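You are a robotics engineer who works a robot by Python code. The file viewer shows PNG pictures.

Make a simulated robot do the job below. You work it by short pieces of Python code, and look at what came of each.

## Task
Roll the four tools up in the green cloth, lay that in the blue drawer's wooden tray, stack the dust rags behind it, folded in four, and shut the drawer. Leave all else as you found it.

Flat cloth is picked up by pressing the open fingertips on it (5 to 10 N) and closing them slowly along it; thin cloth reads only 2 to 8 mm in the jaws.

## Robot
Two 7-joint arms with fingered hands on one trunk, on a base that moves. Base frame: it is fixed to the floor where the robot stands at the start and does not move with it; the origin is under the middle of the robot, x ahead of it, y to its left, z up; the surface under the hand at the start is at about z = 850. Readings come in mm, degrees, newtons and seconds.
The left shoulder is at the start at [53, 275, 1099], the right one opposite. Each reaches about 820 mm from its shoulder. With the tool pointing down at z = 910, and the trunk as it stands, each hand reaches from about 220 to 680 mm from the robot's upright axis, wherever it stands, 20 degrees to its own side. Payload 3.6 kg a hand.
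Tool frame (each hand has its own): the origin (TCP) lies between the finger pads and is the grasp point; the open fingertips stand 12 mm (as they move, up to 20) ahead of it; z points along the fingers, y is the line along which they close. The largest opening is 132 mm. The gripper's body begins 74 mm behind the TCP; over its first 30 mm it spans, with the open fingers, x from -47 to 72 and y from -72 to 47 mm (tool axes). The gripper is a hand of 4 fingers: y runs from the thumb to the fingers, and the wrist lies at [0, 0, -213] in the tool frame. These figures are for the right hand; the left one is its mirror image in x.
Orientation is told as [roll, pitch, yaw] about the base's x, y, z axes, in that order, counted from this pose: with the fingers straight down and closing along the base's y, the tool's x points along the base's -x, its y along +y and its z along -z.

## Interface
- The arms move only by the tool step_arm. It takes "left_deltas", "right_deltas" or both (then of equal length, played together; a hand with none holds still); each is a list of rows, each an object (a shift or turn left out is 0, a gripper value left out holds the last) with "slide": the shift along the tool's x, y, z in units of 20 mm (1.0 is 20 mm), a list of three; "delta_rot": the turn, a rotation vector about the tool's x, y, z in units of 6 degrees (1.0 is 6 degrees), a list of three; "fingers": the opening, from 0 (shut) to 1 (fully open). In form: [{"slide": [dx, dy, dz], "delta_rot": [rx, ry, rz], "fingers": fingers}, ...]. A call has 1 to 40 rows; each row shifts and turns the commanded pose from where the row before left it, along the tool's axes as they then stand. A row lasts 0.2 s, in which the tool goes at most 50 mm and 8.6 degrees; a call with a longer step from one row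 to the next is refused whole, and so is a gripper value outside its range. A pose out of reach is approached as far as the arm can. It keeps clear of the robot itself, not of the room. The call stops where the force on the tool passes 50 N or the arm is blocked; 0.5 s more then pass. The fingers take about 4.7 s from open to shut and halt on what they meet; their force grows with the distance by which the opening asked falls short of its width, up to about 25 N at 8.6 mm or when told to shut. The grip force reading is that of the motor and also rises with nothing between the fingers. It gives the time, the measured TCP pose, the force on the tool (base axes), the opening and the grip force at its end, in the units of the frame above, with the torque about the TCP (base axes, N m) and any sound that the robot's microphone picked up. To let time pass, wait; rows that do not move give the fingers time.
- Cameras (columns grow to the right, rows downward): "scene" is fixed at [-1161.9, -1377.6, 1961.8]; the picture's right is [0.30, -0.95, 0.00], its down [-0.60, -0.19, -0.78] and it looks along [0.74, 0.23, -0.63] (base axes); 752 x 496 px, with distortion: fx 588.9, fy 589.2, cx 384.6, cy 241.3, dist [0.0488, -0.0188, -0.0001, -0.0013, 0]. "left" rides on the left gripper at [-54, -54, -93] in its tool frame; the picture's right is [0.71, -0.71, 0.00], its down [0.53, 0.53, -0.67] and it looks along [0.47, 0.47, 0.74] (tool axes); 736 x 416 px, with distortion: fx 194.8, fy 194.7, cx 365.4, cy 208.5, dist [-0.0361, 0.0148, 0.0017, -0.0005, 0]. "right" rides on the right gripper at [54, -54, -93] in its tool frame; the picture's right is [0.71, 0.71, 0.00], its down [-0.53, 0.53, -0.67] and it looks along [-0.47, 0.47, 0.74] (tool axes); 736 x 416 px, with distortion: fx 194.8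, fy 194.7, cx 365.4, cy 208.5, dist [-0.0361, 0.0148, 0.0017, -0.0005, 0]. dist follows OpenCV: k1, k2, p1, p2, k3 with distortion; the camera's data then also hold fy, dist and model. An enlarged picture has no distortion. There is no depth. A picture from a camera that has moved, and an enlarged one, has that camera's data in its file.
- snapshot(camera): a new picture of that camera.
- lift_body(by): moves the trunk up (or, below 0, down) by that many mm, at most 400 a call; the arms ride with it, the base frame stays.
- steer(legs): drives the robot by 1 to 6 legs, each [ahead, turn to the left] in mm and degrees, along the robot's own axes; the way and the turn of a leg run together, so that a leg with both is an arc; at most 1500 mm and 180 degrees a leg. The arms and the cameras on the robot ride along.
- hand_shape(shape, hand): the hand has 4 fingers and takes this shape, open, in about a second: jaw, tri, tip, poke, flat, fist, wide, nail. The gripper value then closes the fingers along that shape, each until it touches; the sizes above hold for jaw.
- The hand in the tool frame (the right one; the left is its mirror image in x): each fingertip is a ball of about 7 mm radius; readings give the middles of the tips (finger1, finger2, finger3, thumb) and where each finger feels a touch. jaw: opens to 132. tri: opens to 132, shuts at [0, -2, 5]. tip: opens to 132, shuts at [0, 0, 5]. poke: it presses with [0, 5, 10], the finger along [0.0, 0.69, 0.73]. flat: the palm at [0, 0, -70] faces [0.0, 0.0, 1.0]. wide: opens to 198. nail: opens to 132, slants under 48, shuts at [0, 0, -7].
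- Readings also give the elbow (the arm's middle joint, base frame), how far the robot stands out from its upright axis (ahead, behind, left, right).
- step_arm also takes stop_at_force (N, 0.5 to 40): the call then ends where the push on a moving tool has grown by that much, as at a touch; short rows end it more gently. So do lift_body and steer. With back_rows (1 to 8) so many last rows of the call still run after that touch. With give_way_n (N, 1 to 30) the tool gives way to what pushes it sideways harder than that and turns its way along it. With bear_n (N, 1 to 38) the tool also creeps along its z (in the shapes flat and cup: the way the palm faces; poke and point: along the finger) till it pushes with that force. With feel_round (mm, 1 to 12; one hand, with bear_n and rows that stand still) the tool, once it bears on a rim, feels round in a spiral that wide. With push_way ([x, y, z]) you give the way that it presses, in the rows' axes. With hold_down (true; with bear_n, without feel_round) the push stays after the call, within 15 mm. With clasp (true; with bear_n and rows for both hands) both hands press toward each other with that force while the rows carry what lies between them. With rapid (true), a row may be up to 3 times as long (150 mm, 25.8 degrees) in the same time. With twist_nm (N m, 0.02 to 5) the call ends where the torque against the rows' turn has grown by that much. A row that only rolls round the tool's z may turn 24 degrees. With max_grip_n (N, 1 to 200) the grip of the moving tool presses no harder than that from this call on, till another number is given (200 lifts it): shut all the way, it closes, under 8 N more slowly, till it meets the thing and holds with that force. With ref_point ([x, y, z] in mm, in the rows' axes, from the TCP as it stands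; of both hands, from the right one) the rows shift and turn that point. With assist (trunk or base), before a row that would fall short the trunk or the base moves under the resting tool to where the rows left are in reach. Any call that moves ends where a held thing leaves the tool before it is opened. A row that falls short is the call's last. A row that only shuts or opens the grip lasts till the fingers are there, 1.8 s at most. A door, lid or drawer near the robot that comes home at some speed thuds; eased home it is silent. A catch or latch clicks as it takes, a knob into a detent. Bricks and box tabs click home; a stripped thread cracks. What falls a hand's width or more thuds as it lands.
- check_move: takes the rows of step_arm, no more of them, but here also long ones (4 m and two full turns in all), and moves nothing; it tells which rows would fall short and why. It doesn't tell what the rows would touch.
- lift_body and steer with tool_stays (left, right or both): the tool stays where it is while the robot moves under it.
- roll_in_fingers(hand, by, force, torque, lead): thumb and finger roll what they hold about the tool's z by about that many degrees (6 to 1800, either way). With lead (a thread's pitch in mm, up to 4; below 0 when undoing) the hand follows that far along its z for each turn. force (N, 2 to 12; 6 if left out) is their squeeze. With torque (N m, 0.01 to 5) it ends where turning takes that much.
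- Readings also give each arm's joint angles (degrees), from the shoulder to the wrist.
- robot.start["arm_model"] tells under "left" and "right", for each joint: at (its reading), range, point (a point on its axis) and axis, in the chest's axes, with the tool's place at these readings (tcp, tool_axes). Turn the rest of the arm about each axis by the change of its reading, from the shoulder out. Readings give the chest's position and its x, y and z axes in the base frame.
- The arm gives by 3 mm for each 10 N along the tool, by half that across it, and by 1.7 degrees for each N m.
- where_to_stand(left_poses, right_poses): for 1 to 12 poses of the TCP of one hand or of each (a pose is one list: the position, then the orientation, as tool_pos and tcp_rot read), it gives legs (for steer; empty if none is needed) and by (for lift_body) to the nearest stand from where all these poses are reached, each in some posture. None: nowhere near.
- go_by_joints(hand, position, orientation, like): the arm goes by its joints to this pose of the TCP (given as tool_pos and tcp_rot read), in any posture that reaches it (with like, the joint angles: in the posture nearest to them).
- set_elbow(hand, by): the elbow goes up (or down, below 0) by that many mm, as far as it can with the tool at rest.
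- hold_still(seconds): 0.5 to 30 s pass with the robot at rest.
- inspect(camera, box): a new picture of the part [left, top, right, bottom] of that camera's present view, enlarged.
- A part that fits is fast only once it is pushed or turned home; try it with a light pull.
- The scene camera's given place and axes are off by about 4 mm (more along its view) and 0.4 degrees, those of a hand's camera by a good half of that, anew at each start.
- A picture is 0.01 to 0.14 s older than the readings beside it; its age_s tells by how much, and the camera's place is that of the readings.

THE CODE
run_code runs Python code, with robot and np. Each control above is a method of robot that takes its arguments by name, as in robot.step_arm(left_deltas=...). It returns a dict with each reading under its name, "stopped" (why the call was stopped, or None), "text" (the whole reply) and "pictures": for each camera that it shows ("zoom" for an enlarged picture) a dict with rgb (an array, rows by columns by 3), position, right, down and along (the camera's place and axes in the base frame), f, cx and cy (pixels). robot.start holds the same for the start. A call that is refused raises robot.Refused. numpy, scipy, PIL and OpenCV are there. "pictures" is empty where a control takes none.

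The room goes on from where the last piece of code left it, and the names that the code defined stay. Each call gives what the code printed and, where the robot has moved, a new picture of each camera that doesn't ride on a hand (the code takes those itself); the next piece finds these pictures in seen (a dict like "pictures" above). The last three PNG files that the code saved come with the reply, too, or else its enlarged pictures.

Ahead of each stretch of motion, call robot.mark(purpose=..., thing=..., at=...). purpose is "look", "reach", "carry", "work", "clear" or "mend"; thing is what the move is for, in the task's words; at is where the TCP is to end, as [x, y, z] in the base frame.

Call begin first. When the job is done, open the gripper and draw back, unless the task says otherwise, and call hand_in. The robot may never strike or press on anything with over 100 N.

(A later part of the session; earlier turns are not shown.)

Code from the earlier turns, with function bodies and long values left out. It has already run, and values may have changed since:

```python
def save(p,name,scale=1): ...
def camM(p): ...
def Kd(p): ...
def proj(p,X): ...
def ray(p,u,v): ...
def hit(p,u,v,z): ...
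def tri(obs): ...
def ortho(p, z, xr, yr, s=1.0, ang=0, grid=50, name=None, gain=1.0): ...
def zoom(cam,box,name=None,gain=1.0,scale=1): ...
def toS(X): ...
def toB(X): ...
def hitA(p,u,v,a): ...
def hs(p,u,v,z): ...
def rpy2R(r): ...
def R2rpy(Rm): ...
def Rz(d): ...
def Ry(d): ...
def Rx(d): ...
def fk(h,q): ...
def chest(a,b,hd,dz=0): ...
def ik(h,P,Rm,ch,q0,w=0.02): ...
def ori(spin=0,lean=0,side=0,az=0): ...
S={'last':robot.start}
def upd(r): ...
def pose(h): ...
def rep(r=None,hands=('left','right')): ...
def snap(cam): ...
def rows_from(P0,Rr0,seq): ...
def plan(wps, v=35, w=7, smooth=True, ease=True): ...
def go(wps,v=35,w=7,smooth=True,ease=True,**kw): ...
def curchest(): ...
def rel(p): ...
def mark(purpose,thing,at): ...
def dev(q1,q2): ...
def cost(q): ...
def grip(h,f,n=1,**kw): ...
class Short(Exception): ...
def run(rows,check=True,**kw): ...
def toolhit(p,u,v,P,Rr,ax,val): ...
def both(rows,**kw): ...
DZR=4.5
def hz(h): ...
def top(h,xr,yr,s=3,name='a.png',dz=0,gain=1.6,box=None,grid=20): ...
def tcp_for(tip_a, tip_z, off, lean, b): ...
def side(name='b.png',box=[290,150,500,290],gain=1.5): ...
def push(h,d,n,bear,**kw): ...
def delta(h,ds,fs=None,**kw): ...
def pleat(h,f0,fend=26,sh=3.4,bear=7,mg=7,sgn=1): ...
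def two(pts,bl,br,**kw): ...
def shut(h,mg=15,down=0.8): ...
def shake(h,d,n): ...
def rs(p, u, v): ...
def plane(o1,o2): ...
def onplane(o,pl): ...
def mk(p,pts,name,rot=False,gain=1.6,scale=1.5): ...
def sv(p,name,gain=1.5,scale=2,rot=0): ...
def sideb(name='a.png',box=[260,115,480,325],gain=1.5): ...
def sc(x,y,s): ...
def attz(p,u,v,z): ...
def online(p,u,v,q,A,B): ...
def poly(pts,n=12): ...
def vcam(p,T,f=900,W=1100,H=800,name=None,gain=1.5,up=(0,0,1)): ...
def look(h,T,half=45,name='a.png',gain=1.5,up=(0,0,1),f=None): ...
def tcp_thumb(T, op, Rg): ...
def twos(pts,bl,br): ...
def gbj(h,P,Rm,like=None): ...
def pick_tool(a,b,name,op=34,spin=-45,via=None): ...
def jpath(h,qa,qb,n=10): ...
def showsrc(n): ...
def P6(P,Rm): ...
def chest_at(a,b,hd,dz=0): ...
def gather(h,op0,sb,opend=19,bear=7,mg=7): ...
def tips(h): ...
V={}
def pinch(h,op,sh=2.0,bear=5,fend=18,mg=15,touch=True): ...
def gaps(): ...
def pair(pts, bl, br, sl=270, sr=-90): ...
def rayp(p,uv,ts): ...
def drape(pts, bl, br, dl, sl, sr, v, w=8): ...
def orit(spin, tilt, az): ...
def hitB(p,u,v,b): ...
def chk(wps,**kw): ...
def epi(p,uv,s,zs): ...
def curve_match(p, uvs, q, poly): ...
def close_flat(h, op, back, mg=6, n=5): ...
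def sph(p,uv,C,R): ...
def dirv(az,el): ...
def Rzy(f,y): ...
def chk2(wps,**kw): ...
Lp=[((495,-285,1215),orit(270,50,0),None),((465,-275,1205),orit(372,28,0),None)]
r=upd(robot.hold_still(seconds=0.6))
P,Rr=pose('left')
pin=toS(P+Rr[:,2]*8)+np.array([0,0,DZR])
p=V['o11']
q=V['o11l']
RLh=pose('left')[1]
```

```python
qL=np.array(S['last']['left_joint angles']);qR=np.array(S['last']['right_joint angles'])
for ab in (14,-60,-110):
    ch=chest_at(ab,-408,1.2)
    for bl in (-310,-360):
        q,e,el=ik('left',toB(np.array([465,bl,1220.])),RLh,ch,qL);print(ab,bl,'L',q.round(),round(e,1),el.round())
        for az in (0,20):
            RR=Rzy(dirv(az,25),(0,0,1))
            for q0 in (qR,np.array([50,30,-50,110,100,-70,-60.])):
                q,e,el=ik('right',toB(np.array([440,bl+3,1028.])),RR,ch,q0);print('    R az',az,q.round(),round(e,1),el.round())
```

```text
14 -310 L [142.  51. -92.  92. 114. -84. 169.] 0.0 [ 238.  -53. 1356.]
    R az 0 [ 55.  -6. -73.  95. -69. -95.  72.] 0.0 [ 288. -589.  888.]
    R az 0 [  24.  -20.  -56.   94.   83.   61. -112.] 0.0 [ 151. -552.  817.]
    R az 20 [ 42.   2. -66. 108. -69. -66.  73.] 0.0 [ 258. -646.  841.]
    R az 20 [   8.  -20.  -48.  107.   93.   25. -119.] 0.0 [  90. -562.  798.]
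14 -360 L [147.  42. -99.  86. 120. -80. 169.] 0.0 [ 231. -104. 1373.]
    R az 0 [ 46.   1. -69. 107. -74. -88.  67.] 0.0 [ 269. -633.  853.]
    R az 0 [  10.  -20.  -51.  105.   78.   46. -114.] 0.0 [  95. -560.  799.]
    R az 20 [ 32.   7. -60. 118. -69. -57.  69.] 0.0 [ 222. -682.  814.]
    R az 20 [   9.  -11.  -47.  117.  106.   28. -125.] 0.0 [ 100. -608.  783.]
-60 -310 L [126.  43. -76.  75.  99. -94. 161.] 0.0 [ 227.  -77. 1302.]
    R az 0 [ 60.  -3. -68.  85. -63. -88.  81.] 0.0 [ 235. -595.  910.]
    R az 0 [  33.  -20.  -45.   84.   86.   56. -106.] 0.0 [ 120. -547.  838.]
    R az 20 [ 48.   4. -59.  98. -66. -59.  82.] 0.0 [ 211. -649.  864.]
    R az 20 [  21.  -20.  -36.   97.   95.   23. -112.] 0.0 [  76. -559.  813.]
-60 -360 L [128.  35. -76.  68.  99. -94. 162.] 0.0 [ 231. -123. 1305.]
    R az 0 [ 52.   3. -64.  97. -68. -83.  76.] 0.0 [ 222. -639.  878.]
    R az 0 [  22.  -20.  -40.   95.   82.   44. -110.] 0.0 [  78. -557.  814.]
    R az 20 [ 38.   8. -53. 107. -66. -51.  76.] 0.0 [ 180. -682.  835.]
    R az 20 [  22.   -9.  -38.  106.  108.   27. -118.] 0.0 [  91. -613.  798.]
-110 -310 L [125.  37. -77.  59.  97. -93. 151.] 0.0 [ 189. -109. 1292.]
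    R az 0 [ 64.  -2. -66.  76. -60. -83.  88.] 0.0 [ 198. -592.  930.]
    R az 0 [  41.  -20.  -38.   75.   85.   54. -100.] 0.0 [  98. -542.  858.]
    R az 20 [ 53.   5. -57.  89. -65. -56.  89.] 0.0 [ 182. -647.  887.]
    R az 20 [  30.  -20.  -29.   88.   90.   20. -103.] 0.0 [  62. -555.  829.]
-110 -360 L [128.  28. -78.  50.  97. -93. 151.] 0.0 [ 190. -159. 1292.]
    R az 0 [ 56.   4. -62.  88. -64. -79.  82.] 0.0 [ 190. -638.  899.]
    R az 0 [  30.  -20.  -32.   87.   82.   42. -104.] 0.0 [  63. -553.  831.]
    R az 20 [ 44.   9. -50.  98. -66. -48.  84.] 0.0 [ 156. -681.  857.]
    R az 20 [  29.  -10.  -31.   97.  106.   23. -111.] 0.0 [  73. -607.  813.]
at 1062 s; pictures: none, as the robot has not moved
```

```python
def Rap(az,el,roll):
    # fingers toward (az,el); thumb below (roll 0) or on the left (roll 90)
    f=dirv(az,el);up=dirv(az,el+90);rt=dirv(az-90,0)
    return Rzy(f,up*np.cos(np.radians(roll))+rt*np.sin(np.radians(roll)))
RL2=orit(368,28,0)
for bl in (-320,-355):
  for az,el,ro in [(10,22,30),(20,22,30),(20,15,40),(30,22,30)]:
    Tg=np.array([440,bl+3,1028.]);pre=Tg-dirv(az,el)*40+np.array([0,0,-15])
    print(bl,az,el,ro,chk2({'left':[((468,-290,1212),RL2,None),((468,bl,1220),RL2,None),((468,bl,1220),RL2,None)],'right':[((440,-440,1000),Rap(48,5,70),36),(pre,Rap(az,el,ro),36),(Tg,Rap(az,el,ro),36)]},v=25,w=8))
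```

```text
-320 10 22 30 (14, "right hand would fall short: row 7 (row 7: the arm would meet the robot's body; short by 13.0 mm and 7.0 degrees; another posture of the arm reaches the last pose; with assist the robot looks for a place from which the rows are in reach)")
-320 20 22 30 (13, "right hand would fall short: row 7 (row 7: the arm would meet the robot's body; short by 8.0 mm and 4.0 degrees; another posture of the arm reaches the last pose; with assist the robot looks for a place from which the rows are in reach)")
-320 20 15 40 (12, "right hand would fall short: row 7 (row 7: the arm would meet the robot's body; short by 19.0 mm and 8.0 degrees; another posture of the arm reaches the last pose; with assist the robot looks for a place from which the rows are in reach)")
-320 30 22 30 (13, "right hand would fall short: row 9 (row 9: the arm would meet the robot's body; short by 15.0 mm and 7.0 degrees; another posture of the arm reaches the last pose; with assist the robot looks for a place from which the rows are in reach)")
-355 10 22 30 (14, "right hand would fall short: row 7 (row 7: the arm would meet the robot's body; short by 5.0 mm and 3.0 degrees; another posture of the arm reaches the last pose; with assist the robot looks for a place from which the rows are in reach)")
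-355 20 22 30 (13, "right hand would fall short: row 8 (row 8: the arm would meet the robot's body; short by 10.0 mm and 7.0 degrees; another posture of the arm reaches the last pose; with assist the robot looks for a place from which the rows are in reach)")
-355 20 15 40 (12, "right hand would fall short: row 7 (row 7: the arm would meet the robot's body; short by 7.0 mm and 4.0 degrees; another posture of the arm reaches the last pose; with assist the robot looks for a place from which the rows are in reach)")
-355 30 22 30 (13, "right hand would fall short: row 10 (row 10: the arm would meet the robot's body; short by 10.0 mm and 7.0 degrees; another posture of the arm reaches the last pose; with assist the robot looks for a place from which the rows are in reach)")
at 1062 s; pictures: scene
```

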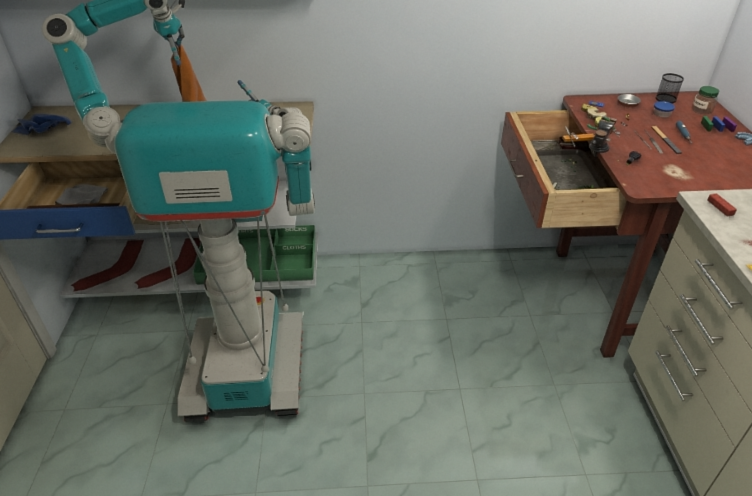

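```python
mark('reach','orange dust rag',(440,-345,1028))
r=upd(robot.steer(legs=[[-70,0]],tool_stays='both'))
rep(r)
for bl in (-320,-350):
  for az,el,ro in [(10,22,30),(20,22,30)]:
    Tg=np.array([440,bl+3,1028.]);pre=Tg-dirv(az,el)*45+np.array([0,0,-15])
    print(bl,az,el,ro,chk2({'left':[((468,-290,1212),RLh,None),((468,bl,1220),RLh,None),((468,bl,1220),RLh,None)],'right':[((410,-440,995),Rap(42,8,65),36),(pre,Rap(az,el,ro),36),(Tg,Rap(az,el,ro),36)]},v=25,w=8))
```

```text
t 1064.7 stopped None
left [ 465.6 -274.7 1204.6] rpyS [ -6.6 -27.4  13.4] F [ 2.  -0.2  0.5] w 0.0 g 6.2 q [123  50 -74  83  98 -94 162] elb [ 227.  -40. 1292.]
right [ 410.7 -480.5  994.9] rpyS [   0.9   84.8 -123.9] F [-1.7  1.7  3. ] w 41.0 g 0.1 q [ 21   1   0 130  51 -72  65] elb [ 108. -684.  792.]
base [ -54.7 -411.7] 1.2 chest z 1081.2
-320 10 22 30 (14, 'every row is in reach')
-320 20 22 30 (13, 'every row is in reach')
-350 10 22 30 (14, 'every row is in reach')
-350 20 22 30 (13, 'every row is in reach')
at 1065 s; pictures: scene
```

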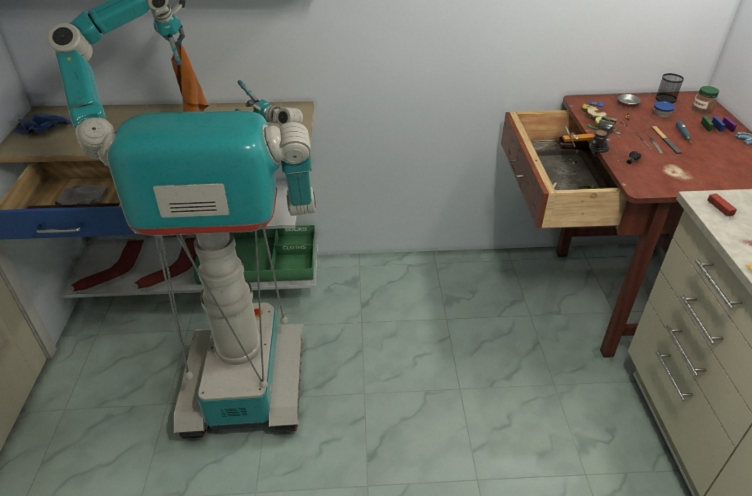

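```python
RR=Rap(12,22,30)
Tg=np.array([440,-322,1028.]);pre=Tg-dirv(12,22)*58+np.array([0,0,-12])
r=go({'left':[((467,-285,1212),RLh,None),((468,-325,1220),RLh,None)],'right':[((400,-440,995),Rap(42,8,65),36),(pre,RR,36)]},v=22,w=6.5)
r=upd(robot.hold_still(seconds=0.6))
rep(r);tips('right')
V['o12']=look('right',(442,-325,1022),half=90,name='a.png')
V['o12l']=look('left',(440,-335,1020),half=45,name='b.png',up=(1,0,0))
V['s38']=zoom('scene',[140,30,260,125],'c.png',gain=1.5)
```

```text
t 1071.1 stopped None
left [ 467.9 -324.4 1220. ] rpyS [ -6.6 -27.5  13.4] F [ 2.  -0.   0.2] w 0.0 g 5.8 q [126  41 -74  74  98 -96 162] elb [ 235.  -89. 1301.]
right [ 387.9 -333.1  994. ] rpyS [115.   27.5 -65.7] F [-0.7  1.5  3.5] w 37.4 g 0.0 q [ 29  -4 -59 105 -78 -59 100] elb [ 125. -633.  805.]
base [ -54.6 -411.6] 1.2 chest z 1080.5
right tips [[91.6, -0.2, -5.3], [-0.1, 23.8, 4.5], [-93.4, 0.4, -6.2], [0.3, -24.4, 4.6]] w 37.4 g 0.0 None
at 1074 s; pictures: scene, a.png, b.png, c.png
```

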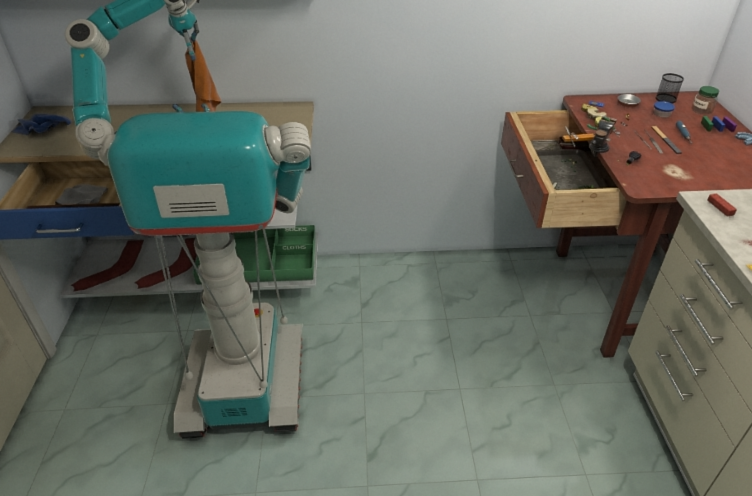

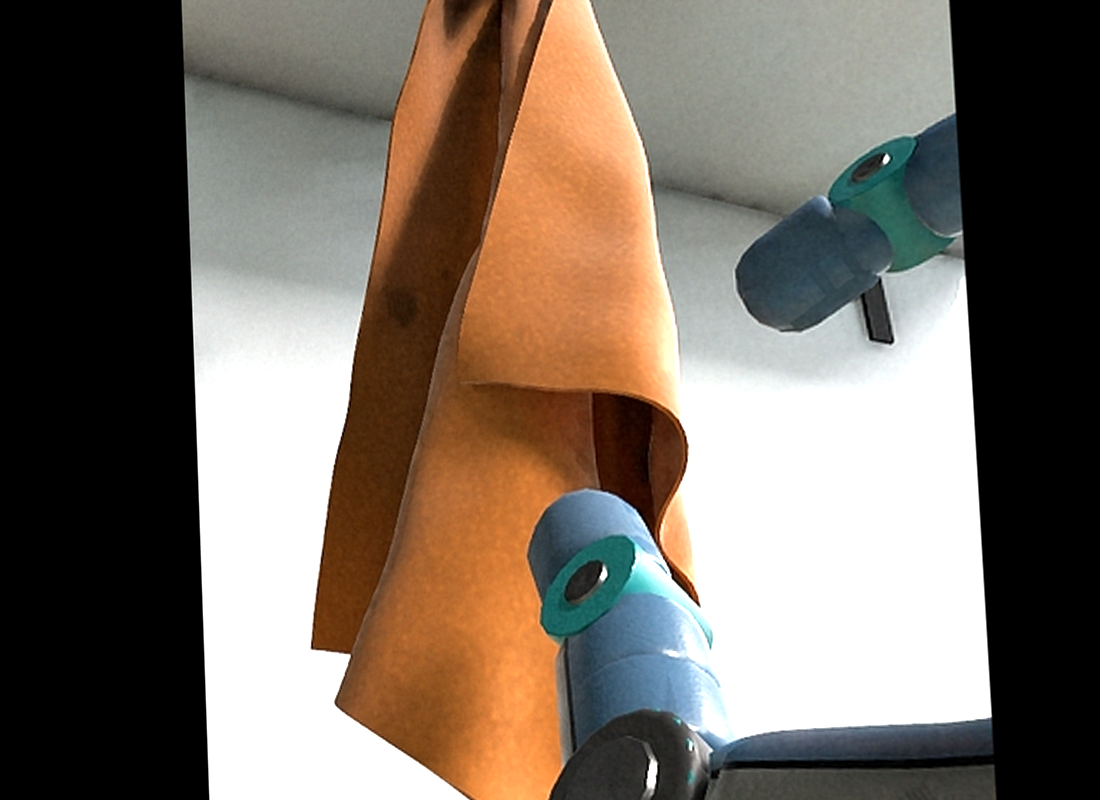

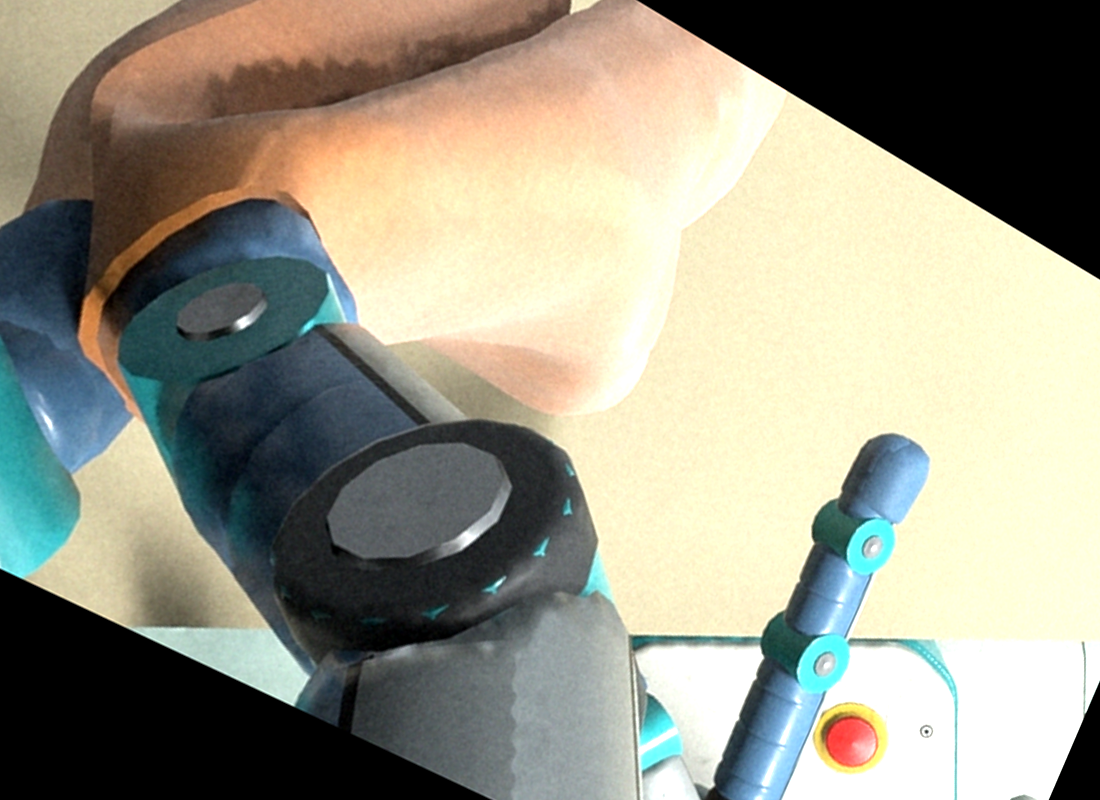

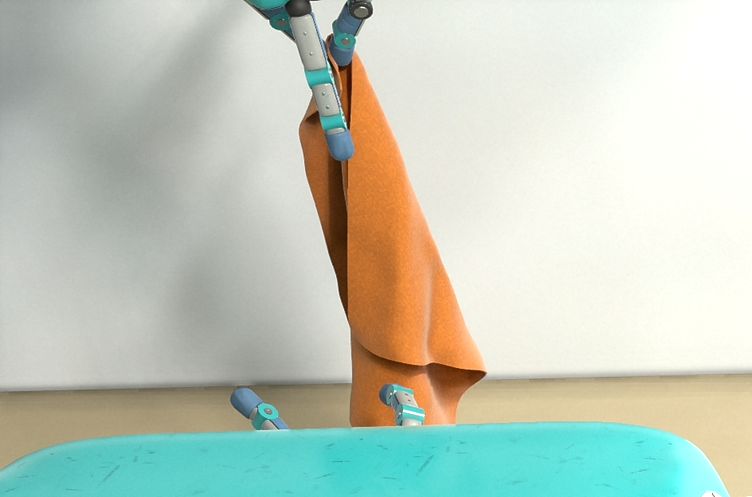

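```python
p=V['o12'];q=V['o12l'];s=V['s38']
P,Rr=pose('left');pin=toS(P+Rr[:,2]*8)+np.array([0,0,DZR]);print(pin)
X,e=tri([(p,458,382),(s,349,330)]);print('B',toS(X).round(),e)
E=curve_match(p,[(458,382),(500,384),(550,389),(600,391),(650,402),(686,445)],q,[(380,315),(430,342),(500,385),(560,413),(610,408),(645,360),(680,230)])
E2=curve_match(p,[(458,382),(500,384),(550,389),(600,391),(650,402),(686,445)],s,[(349,325),(352,340),(370,353),(395,362),(420,365),(440,364),(485,374)])
print([np.linalg.norm(x-pin).round() for x in E])
P,Rr=pose('right')
for nm,t in zip(('f1','f2','f3','th'),S['last']['right_fingertips']):
    X=P+Rr@np.array(t);print(nm,toS(X).round(1),proj(p,X)[0].round(),proj(q,X)[0].round(),proj(s,X)[0].round())
for R_ in (249,265,280): print('D',R_,sph(p,(312,648),pin,R_))
```

```text
[ 471.7 -324.5 1217.5]
B [ 451. -307. 1028.] [1.0051020126873162, 1.0051020126872034]
(458, 382) [ 454.6 -308.6 1030. ] err px 0.4
(500, 384) [ 449.7 -316.5 1028.3] err px 0.8
(550, 389) [ 443.9 -325.6 1025.6] err px 0.6
(600, 391) [ 439.5 -334.8 1024.4] err px 1.1
(650, 402) [ 439.1 -345.6 1023.4] err px 0.4
(686, 445) [ 445.  -356.1 1017.8] err px 24.6
(458, 382) [ 448.6 -307.4 1026.6] err px 0.1
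(500, 384) [ 439.5 -314.  1022.5] err px 0.2
(550, 389) [ 433.5 -322.3 1019.6] err px 0.3
(600, 391) [ 428.9 -330.6 1018.2] err px 0.3
(650, 402) [ 426.3 -339.5 1016. ] err px 0.2
(686, 445) [ 432.1 -349.3 1011.2] err px 0.2
[np.float64(189.0), np.float64(191.0), np.float64(194.0), np.float64(196.0), np.float64(198.0), np.float64(204.0)]
f1 [ 349.7 -260.  1034.1] [ 203. -230.] [140. 887.] [247. 391.]
f2 [ 386.9 -345.6 1014.8] [794. 298.] [608. 676.] [394. 389.]
f3 [ 416.3 -410.1  948.9] [1097.  802.] [920. 471.] [513. 455.]
th [ 397.2 -318.5  976.2] [608. 550.] [493. 574.] [367. 435.]
D 249 [array([ 451., -285.,  972.]), array([ 590., -292., 1001.])]
D 265 [array([ 408., -283.,  964.]), array([ 633., -294., 1009.])]
D 280 [array([ 377., -282.,  957.]), array([ 664., -295., 1016.])]
at 1074 s; pictures: none, as the robot has not moved
```

```python
wp=[(tcp_thumb(T,37,RR),RR,None) for T in [(432,-333,1003),(451,-339,1011),(453,-337,1029)]]
r=go({'right':wp},v=[16,10,8])
rep(r,hands=('right',));tips('right')
V['o13']=look('right',(446,-330,1035),half=70,name='a.png')
V['s39']=zoom('scene',[160,60,240,125],'c.png',gain=1.5)
```

```text
t 1076.8 stopped None
right [ 443.8 -352.  1048.6] rpyS [115.1  27.5 -65.6] F [-0.7  1.5  3.2] w 37.4 g 0.1 q [ 36  -3 -48 106 -66 -55  92] elb [ 166. -631.  828.]
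base [ -54.6 -411.6] 1.2 chest z 1081.4
right tips [[91.6, -0.2, -5.3], [-0.1, 23.8, 4.5], [-93.4, 0.4, -6.2], [0.3, -24.4, 4.6]] w 37.4 g 0.1 None
at 1077 s; pictures: scene, a.png, c.png
```

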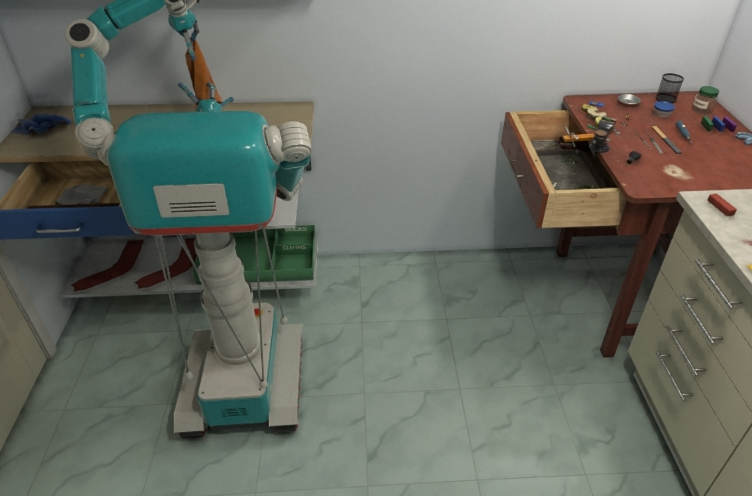

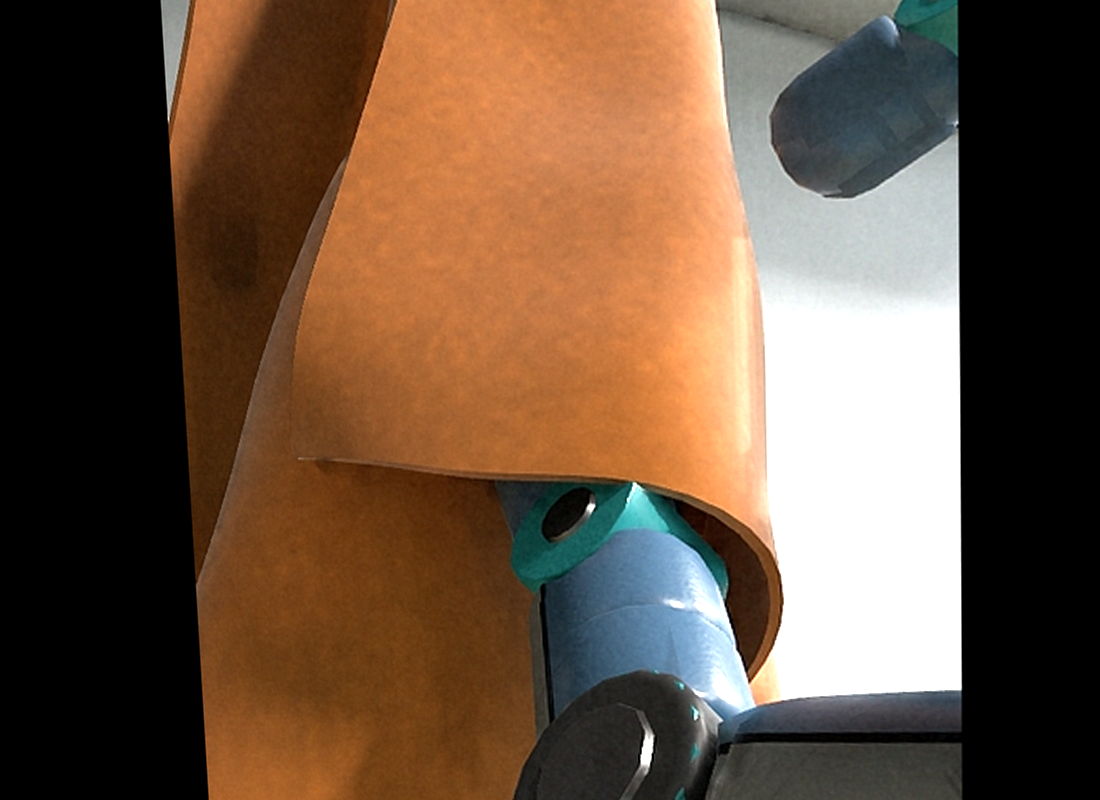

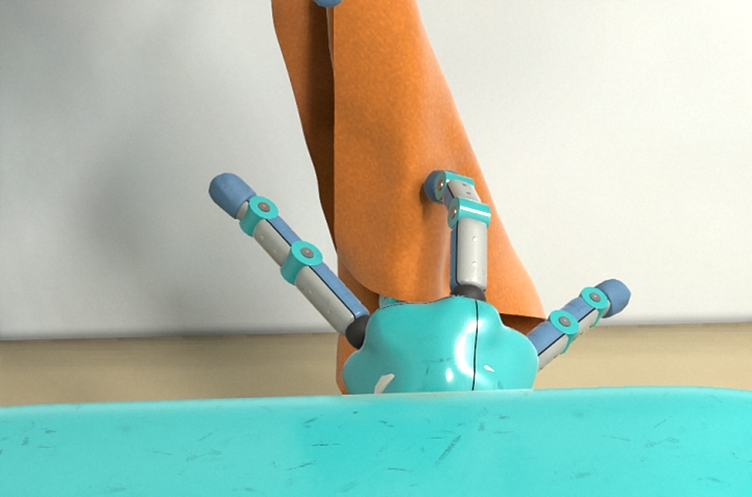

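```python
r=close_flat('right',37,(1,19,-7),mg=6,n=8)
V['o14']=look('right',(446,-330,1040),half=70,name='b.png')
mark('work','orange dust rag',(420,-470,1130))
P=toS(pose('right')[0])
r=go({'right':[(P+np.array([-22,-22,6]),None,None)]},v=14)
rep(r,hands=('right',));tips('right')
V['o15']=look('right',P+np.array([-15,-20,6]),half=90,name='a.png')
V['s40']=zoom('scene',[150,40,250,125],'c.png',gain=1.5)
```

```text
right tips [[93.8, -0.6, -6.8], [0.2, 5.8, 9.2], [-94.3, 0.4, -7.5], [0.3, -6.3, 7.7]] w 0.0 g 5.8 None
t 1081.6 stopped None
right [ 422.6 -354.8 1046.2] rpyS [115.   27.5 -65.7] F [-0.6  1.8  3.1] w 0.0 g 5.8 q [ 34  -4 -50 110 -66 -56  89] elb [ 153. -630.  815.]
base [ -54.6 -411.6] 1.2 chest z 1075.5
right tips [[77.2, -0.3, 2.3], [0.2, 4.7, 9.7], [-75.7, -0.2, 3.8], [-0.4, -7.3, 8.1]] w 0.0 g 5.8 None
at 1083 s; pictures: scene, b.png, a.png, c.png
```

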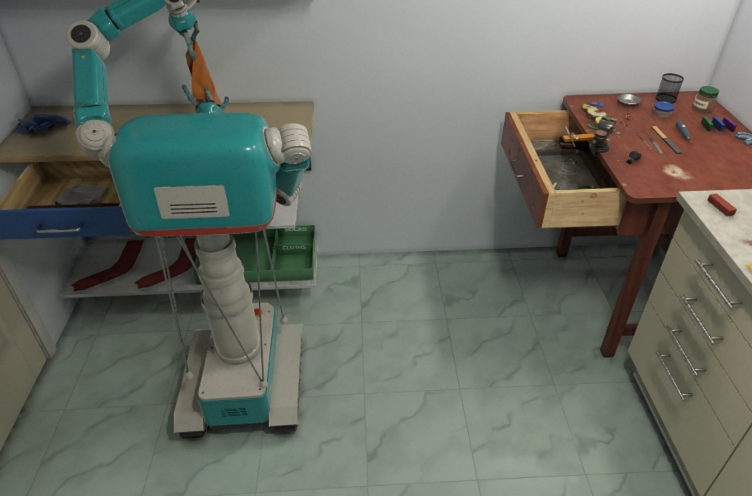

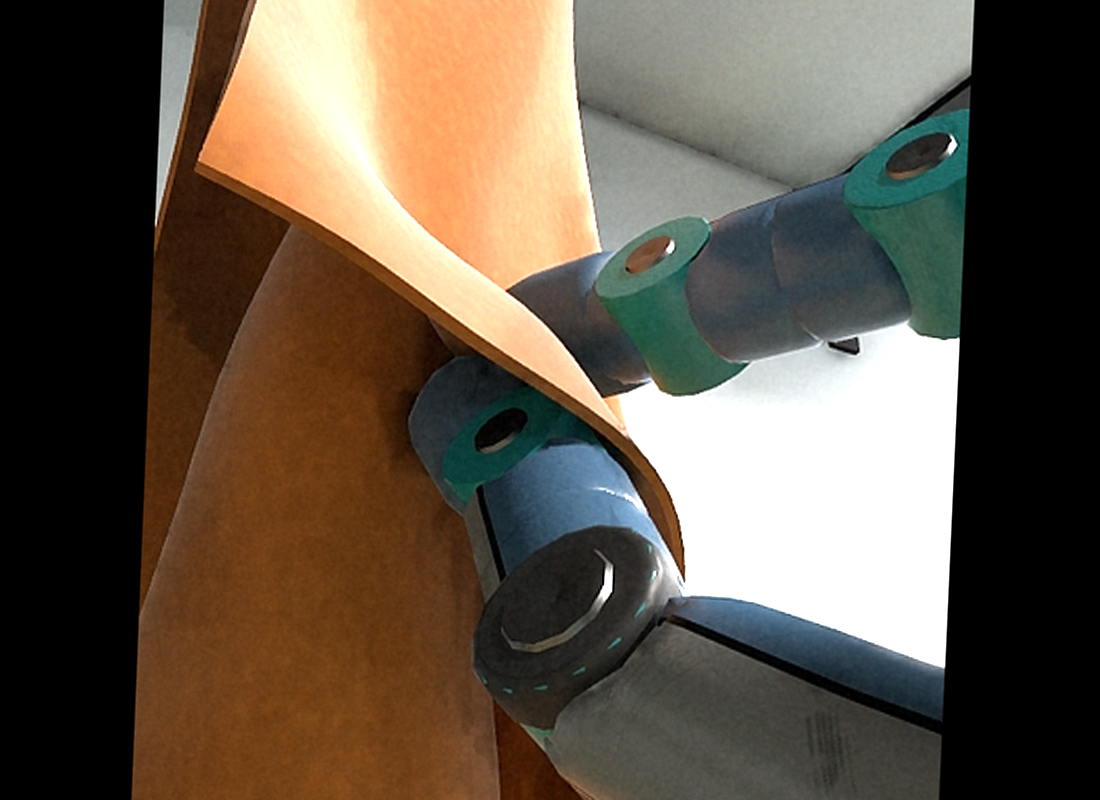

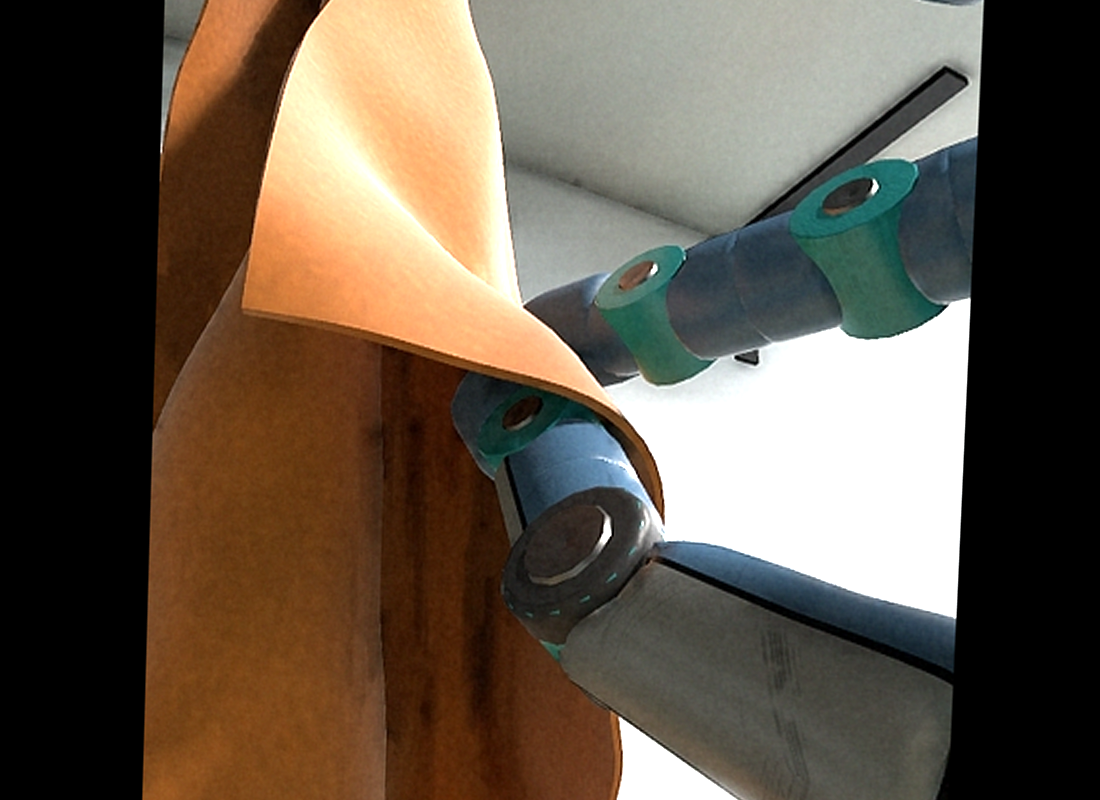

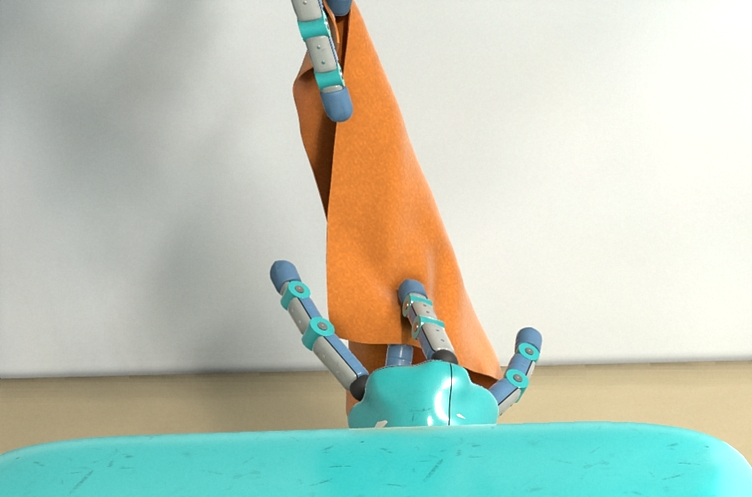

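```python
mark('work','orange dust rag',(400,-492,1128))
Lp=[((455,-323,1212),orit(340,26,0),None),((435,-322,1195),orit(305,22,0),None),((405,-320,1160),orit(270,15,0),None)]
Rp=[((415,-400,1068),Rap(35,12,50),None),((410,-455,1100),Rap(60,0,72),None),((402,-490,1128),Rap(86,-10,90),None)]
print(chk2({'left':Lp,'right':Rp},v=22,w=6))
r=go({'left':Lp,'right':Rp},v=22,w=6)
r=upd(robot.hold_still(seconds=0.5))
rep(r);tips('right');tips('left')
V['o16']=look('right',(405,-400,1030),half=190,name='a.png')
p=snap('left');sv(p,'b.png');V['o16l']=p
V['s41']=zoom('scene',[140,30,280,130],'c.png',gain=1.5)
```

```text
(20, 'every row is in reach')
t 1088.3 stopped None
left [ 405.  -320.1 1160.2] rpyS [ 14.9  -0.3 -90. ] F [2.  0.3 0.4] w 0.0 g 5.8 q [ 118   43  -65   86  104 -104   70] elb [ 253.  -67. 1263.]
right [ 402.1 -489.9 1128. ] rpyS [  0.1  80.3 -94.3] F [-1.6  1.7  1.8] w 0.0 g 5.9 q [ 55  48 -17 110 113 -56  64] elb [ 238. -871.  986.]
base [ -54.6 -411.6] 1.2 chest z 1075.9
right tips [[75.0, 0.8, 4.0], [0.2, 4.7, 9.7], [-75.7, -0.2, 3.8], [-0.4, -7.3, 8.1]] w 0.0 g 5.9 None
left tips [[-75.7, 0.3, 4.0], [-0.1, 3.2, 8.7], [84.9, 0.2, -0.6], [-0.5, -6.0, 6.6]] w 0.0 g 5.8 None
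at 1091 s; pictures: scene, a.png, b.png, c.png
```

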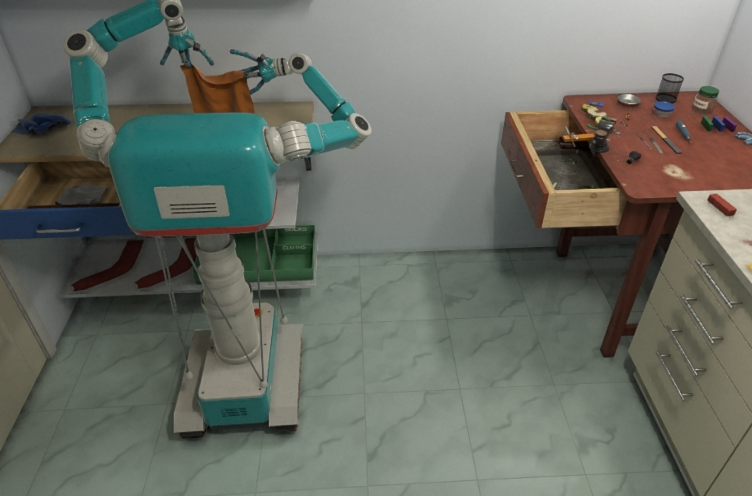

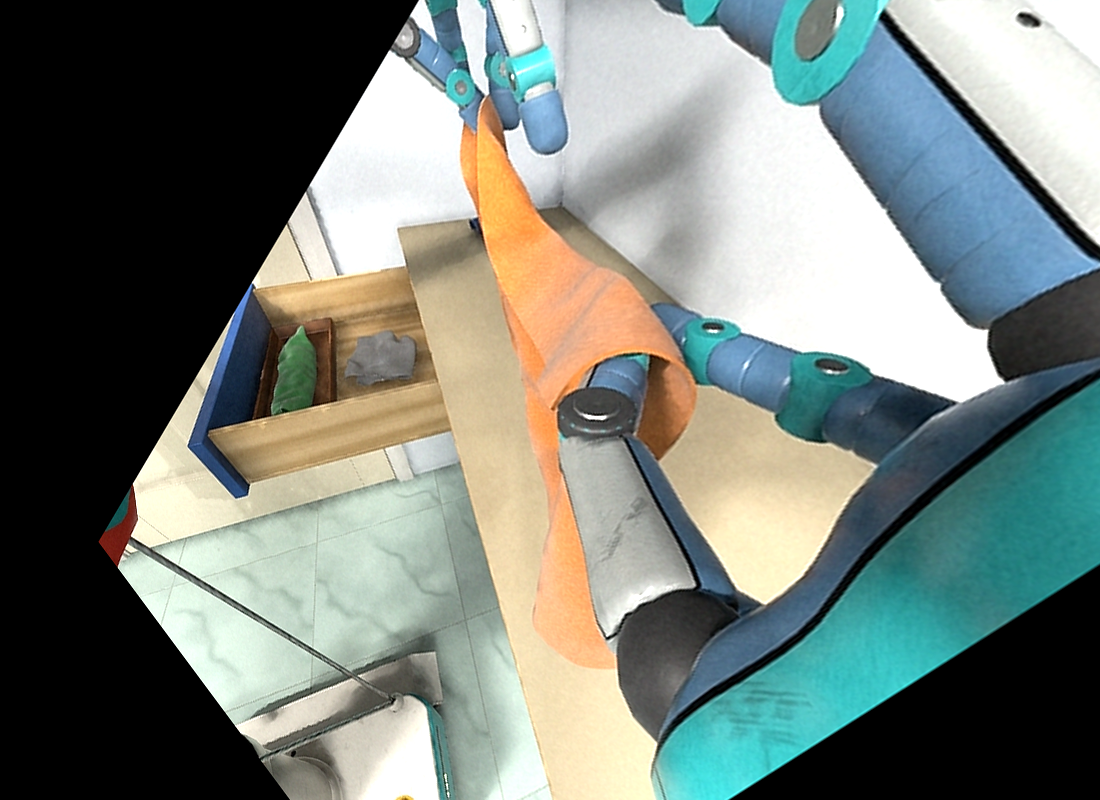

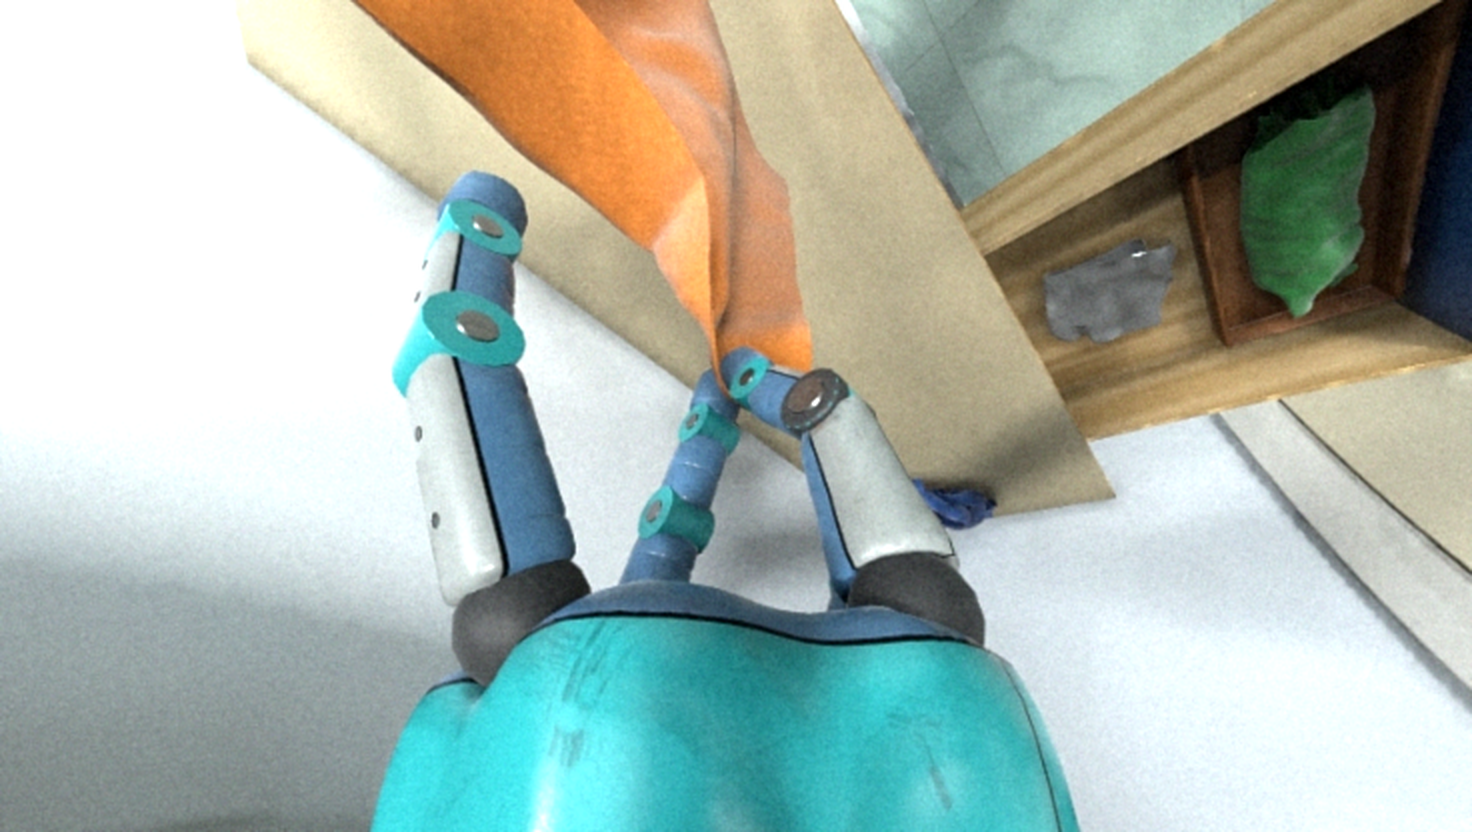

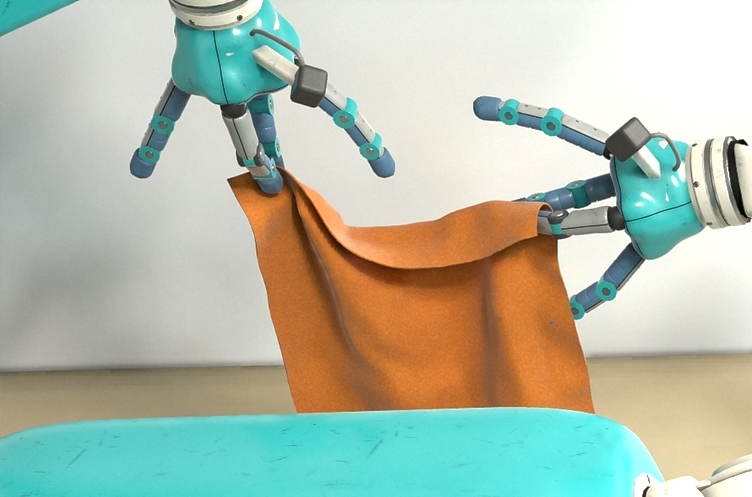

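```python
r=delta('right',[[0,-3,-0.5]]*12,stop_at_force=1.2)
rep(r)
V['o17']=look('right',(405,-420,1090),half=150,name='a.png')
V['s42']=zoom('scene',[150,40,290,130],'c.png',gain=1.5)
```

```text
t 1093.8 stopped None
left [ 405.  -320.1 1160.1] rpyS [ 14.9  -0.3 -90. ] F [2.  0.3 0.5] w 0.0 g 5.9 q [ 118   43  -65   86  104 -104   70] elb [ 253.  -67. 1263.]
right [ 401.1 -526.4 1122.2] rpyS [  0.1  80.2 -94.4] F [-1.6  1.7  2.1] w 0.0 g 5.7 q [ 50  51 -12 110 118 -60  59] elb [ 220. -889.  978.]
base [ -54.6 -411.6] 1.2 chest z 1075.9
at 1094 s; pictures: scene, a.png, c.png
```

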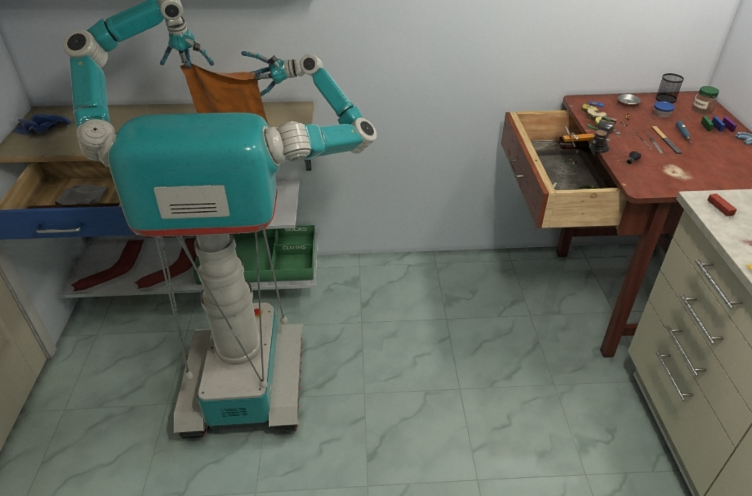

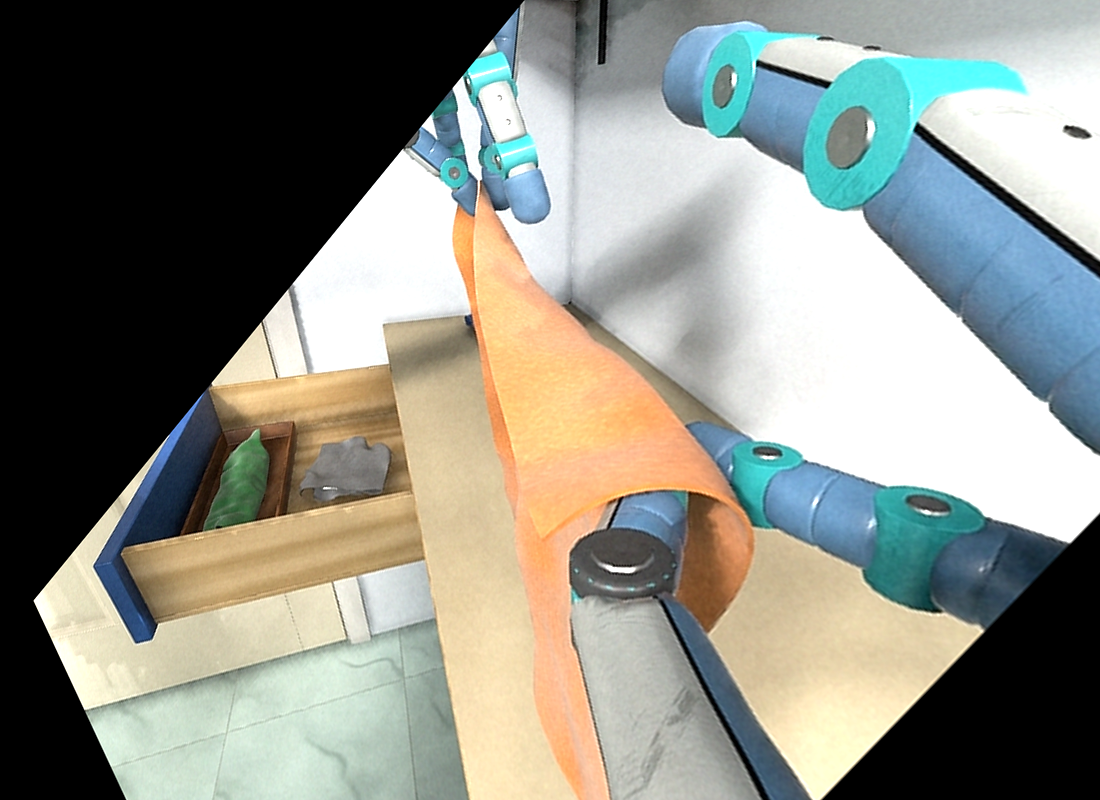

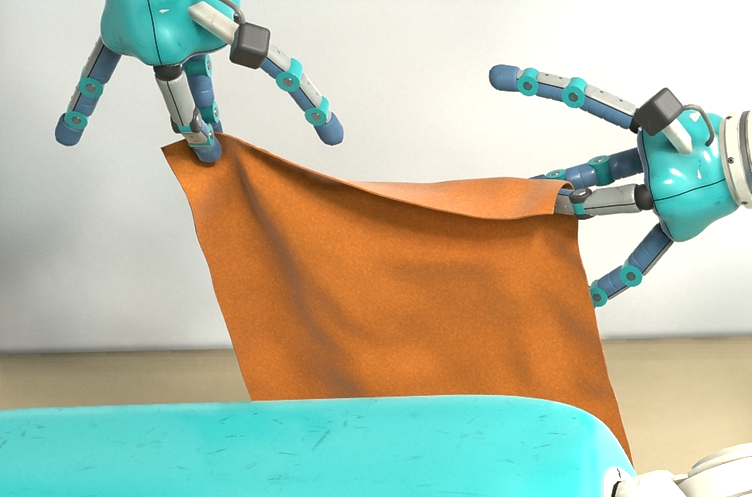

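```python
r=delta('right',[[0,-2,0]]*10,stop_at_force=1.0)
rep(r)
V['o18']=look('right',(405,-440,1100),half=150,name='a.png')
V['s43']=zoom('scene',[150,40,290,130],'c.png',gain=1.5)
```

```text
t 1096.3 stopped stopped in row 9 (right hand): the force on the tool changed by as much as was asked; the commanded pose now lies on the row's line, as far along as the tool got
left [ 405.  -320.3 1160.1] rpyS [ 14.9  -0.3 -90.1] F [ 2.  -0.5  0.5] w 0.0 g 6.2 q [ 118   43  -65   86  104 -104   70] elb [ 253.  -67. 1263.]
right [ 401.9 -541.8 1122.8] rpyS [ -0.   80.2 -94.4] F [-1.4  2.6  1.9] w 0.0 g 6.6 q [ 49  52 -10 109 120 -62  58] elb [ 213. -895.  978.]
base [ -54.6 -411.6] 1.2 chest z 1075.9
at 1097 s; pictures: scene, a.png, c.png
```

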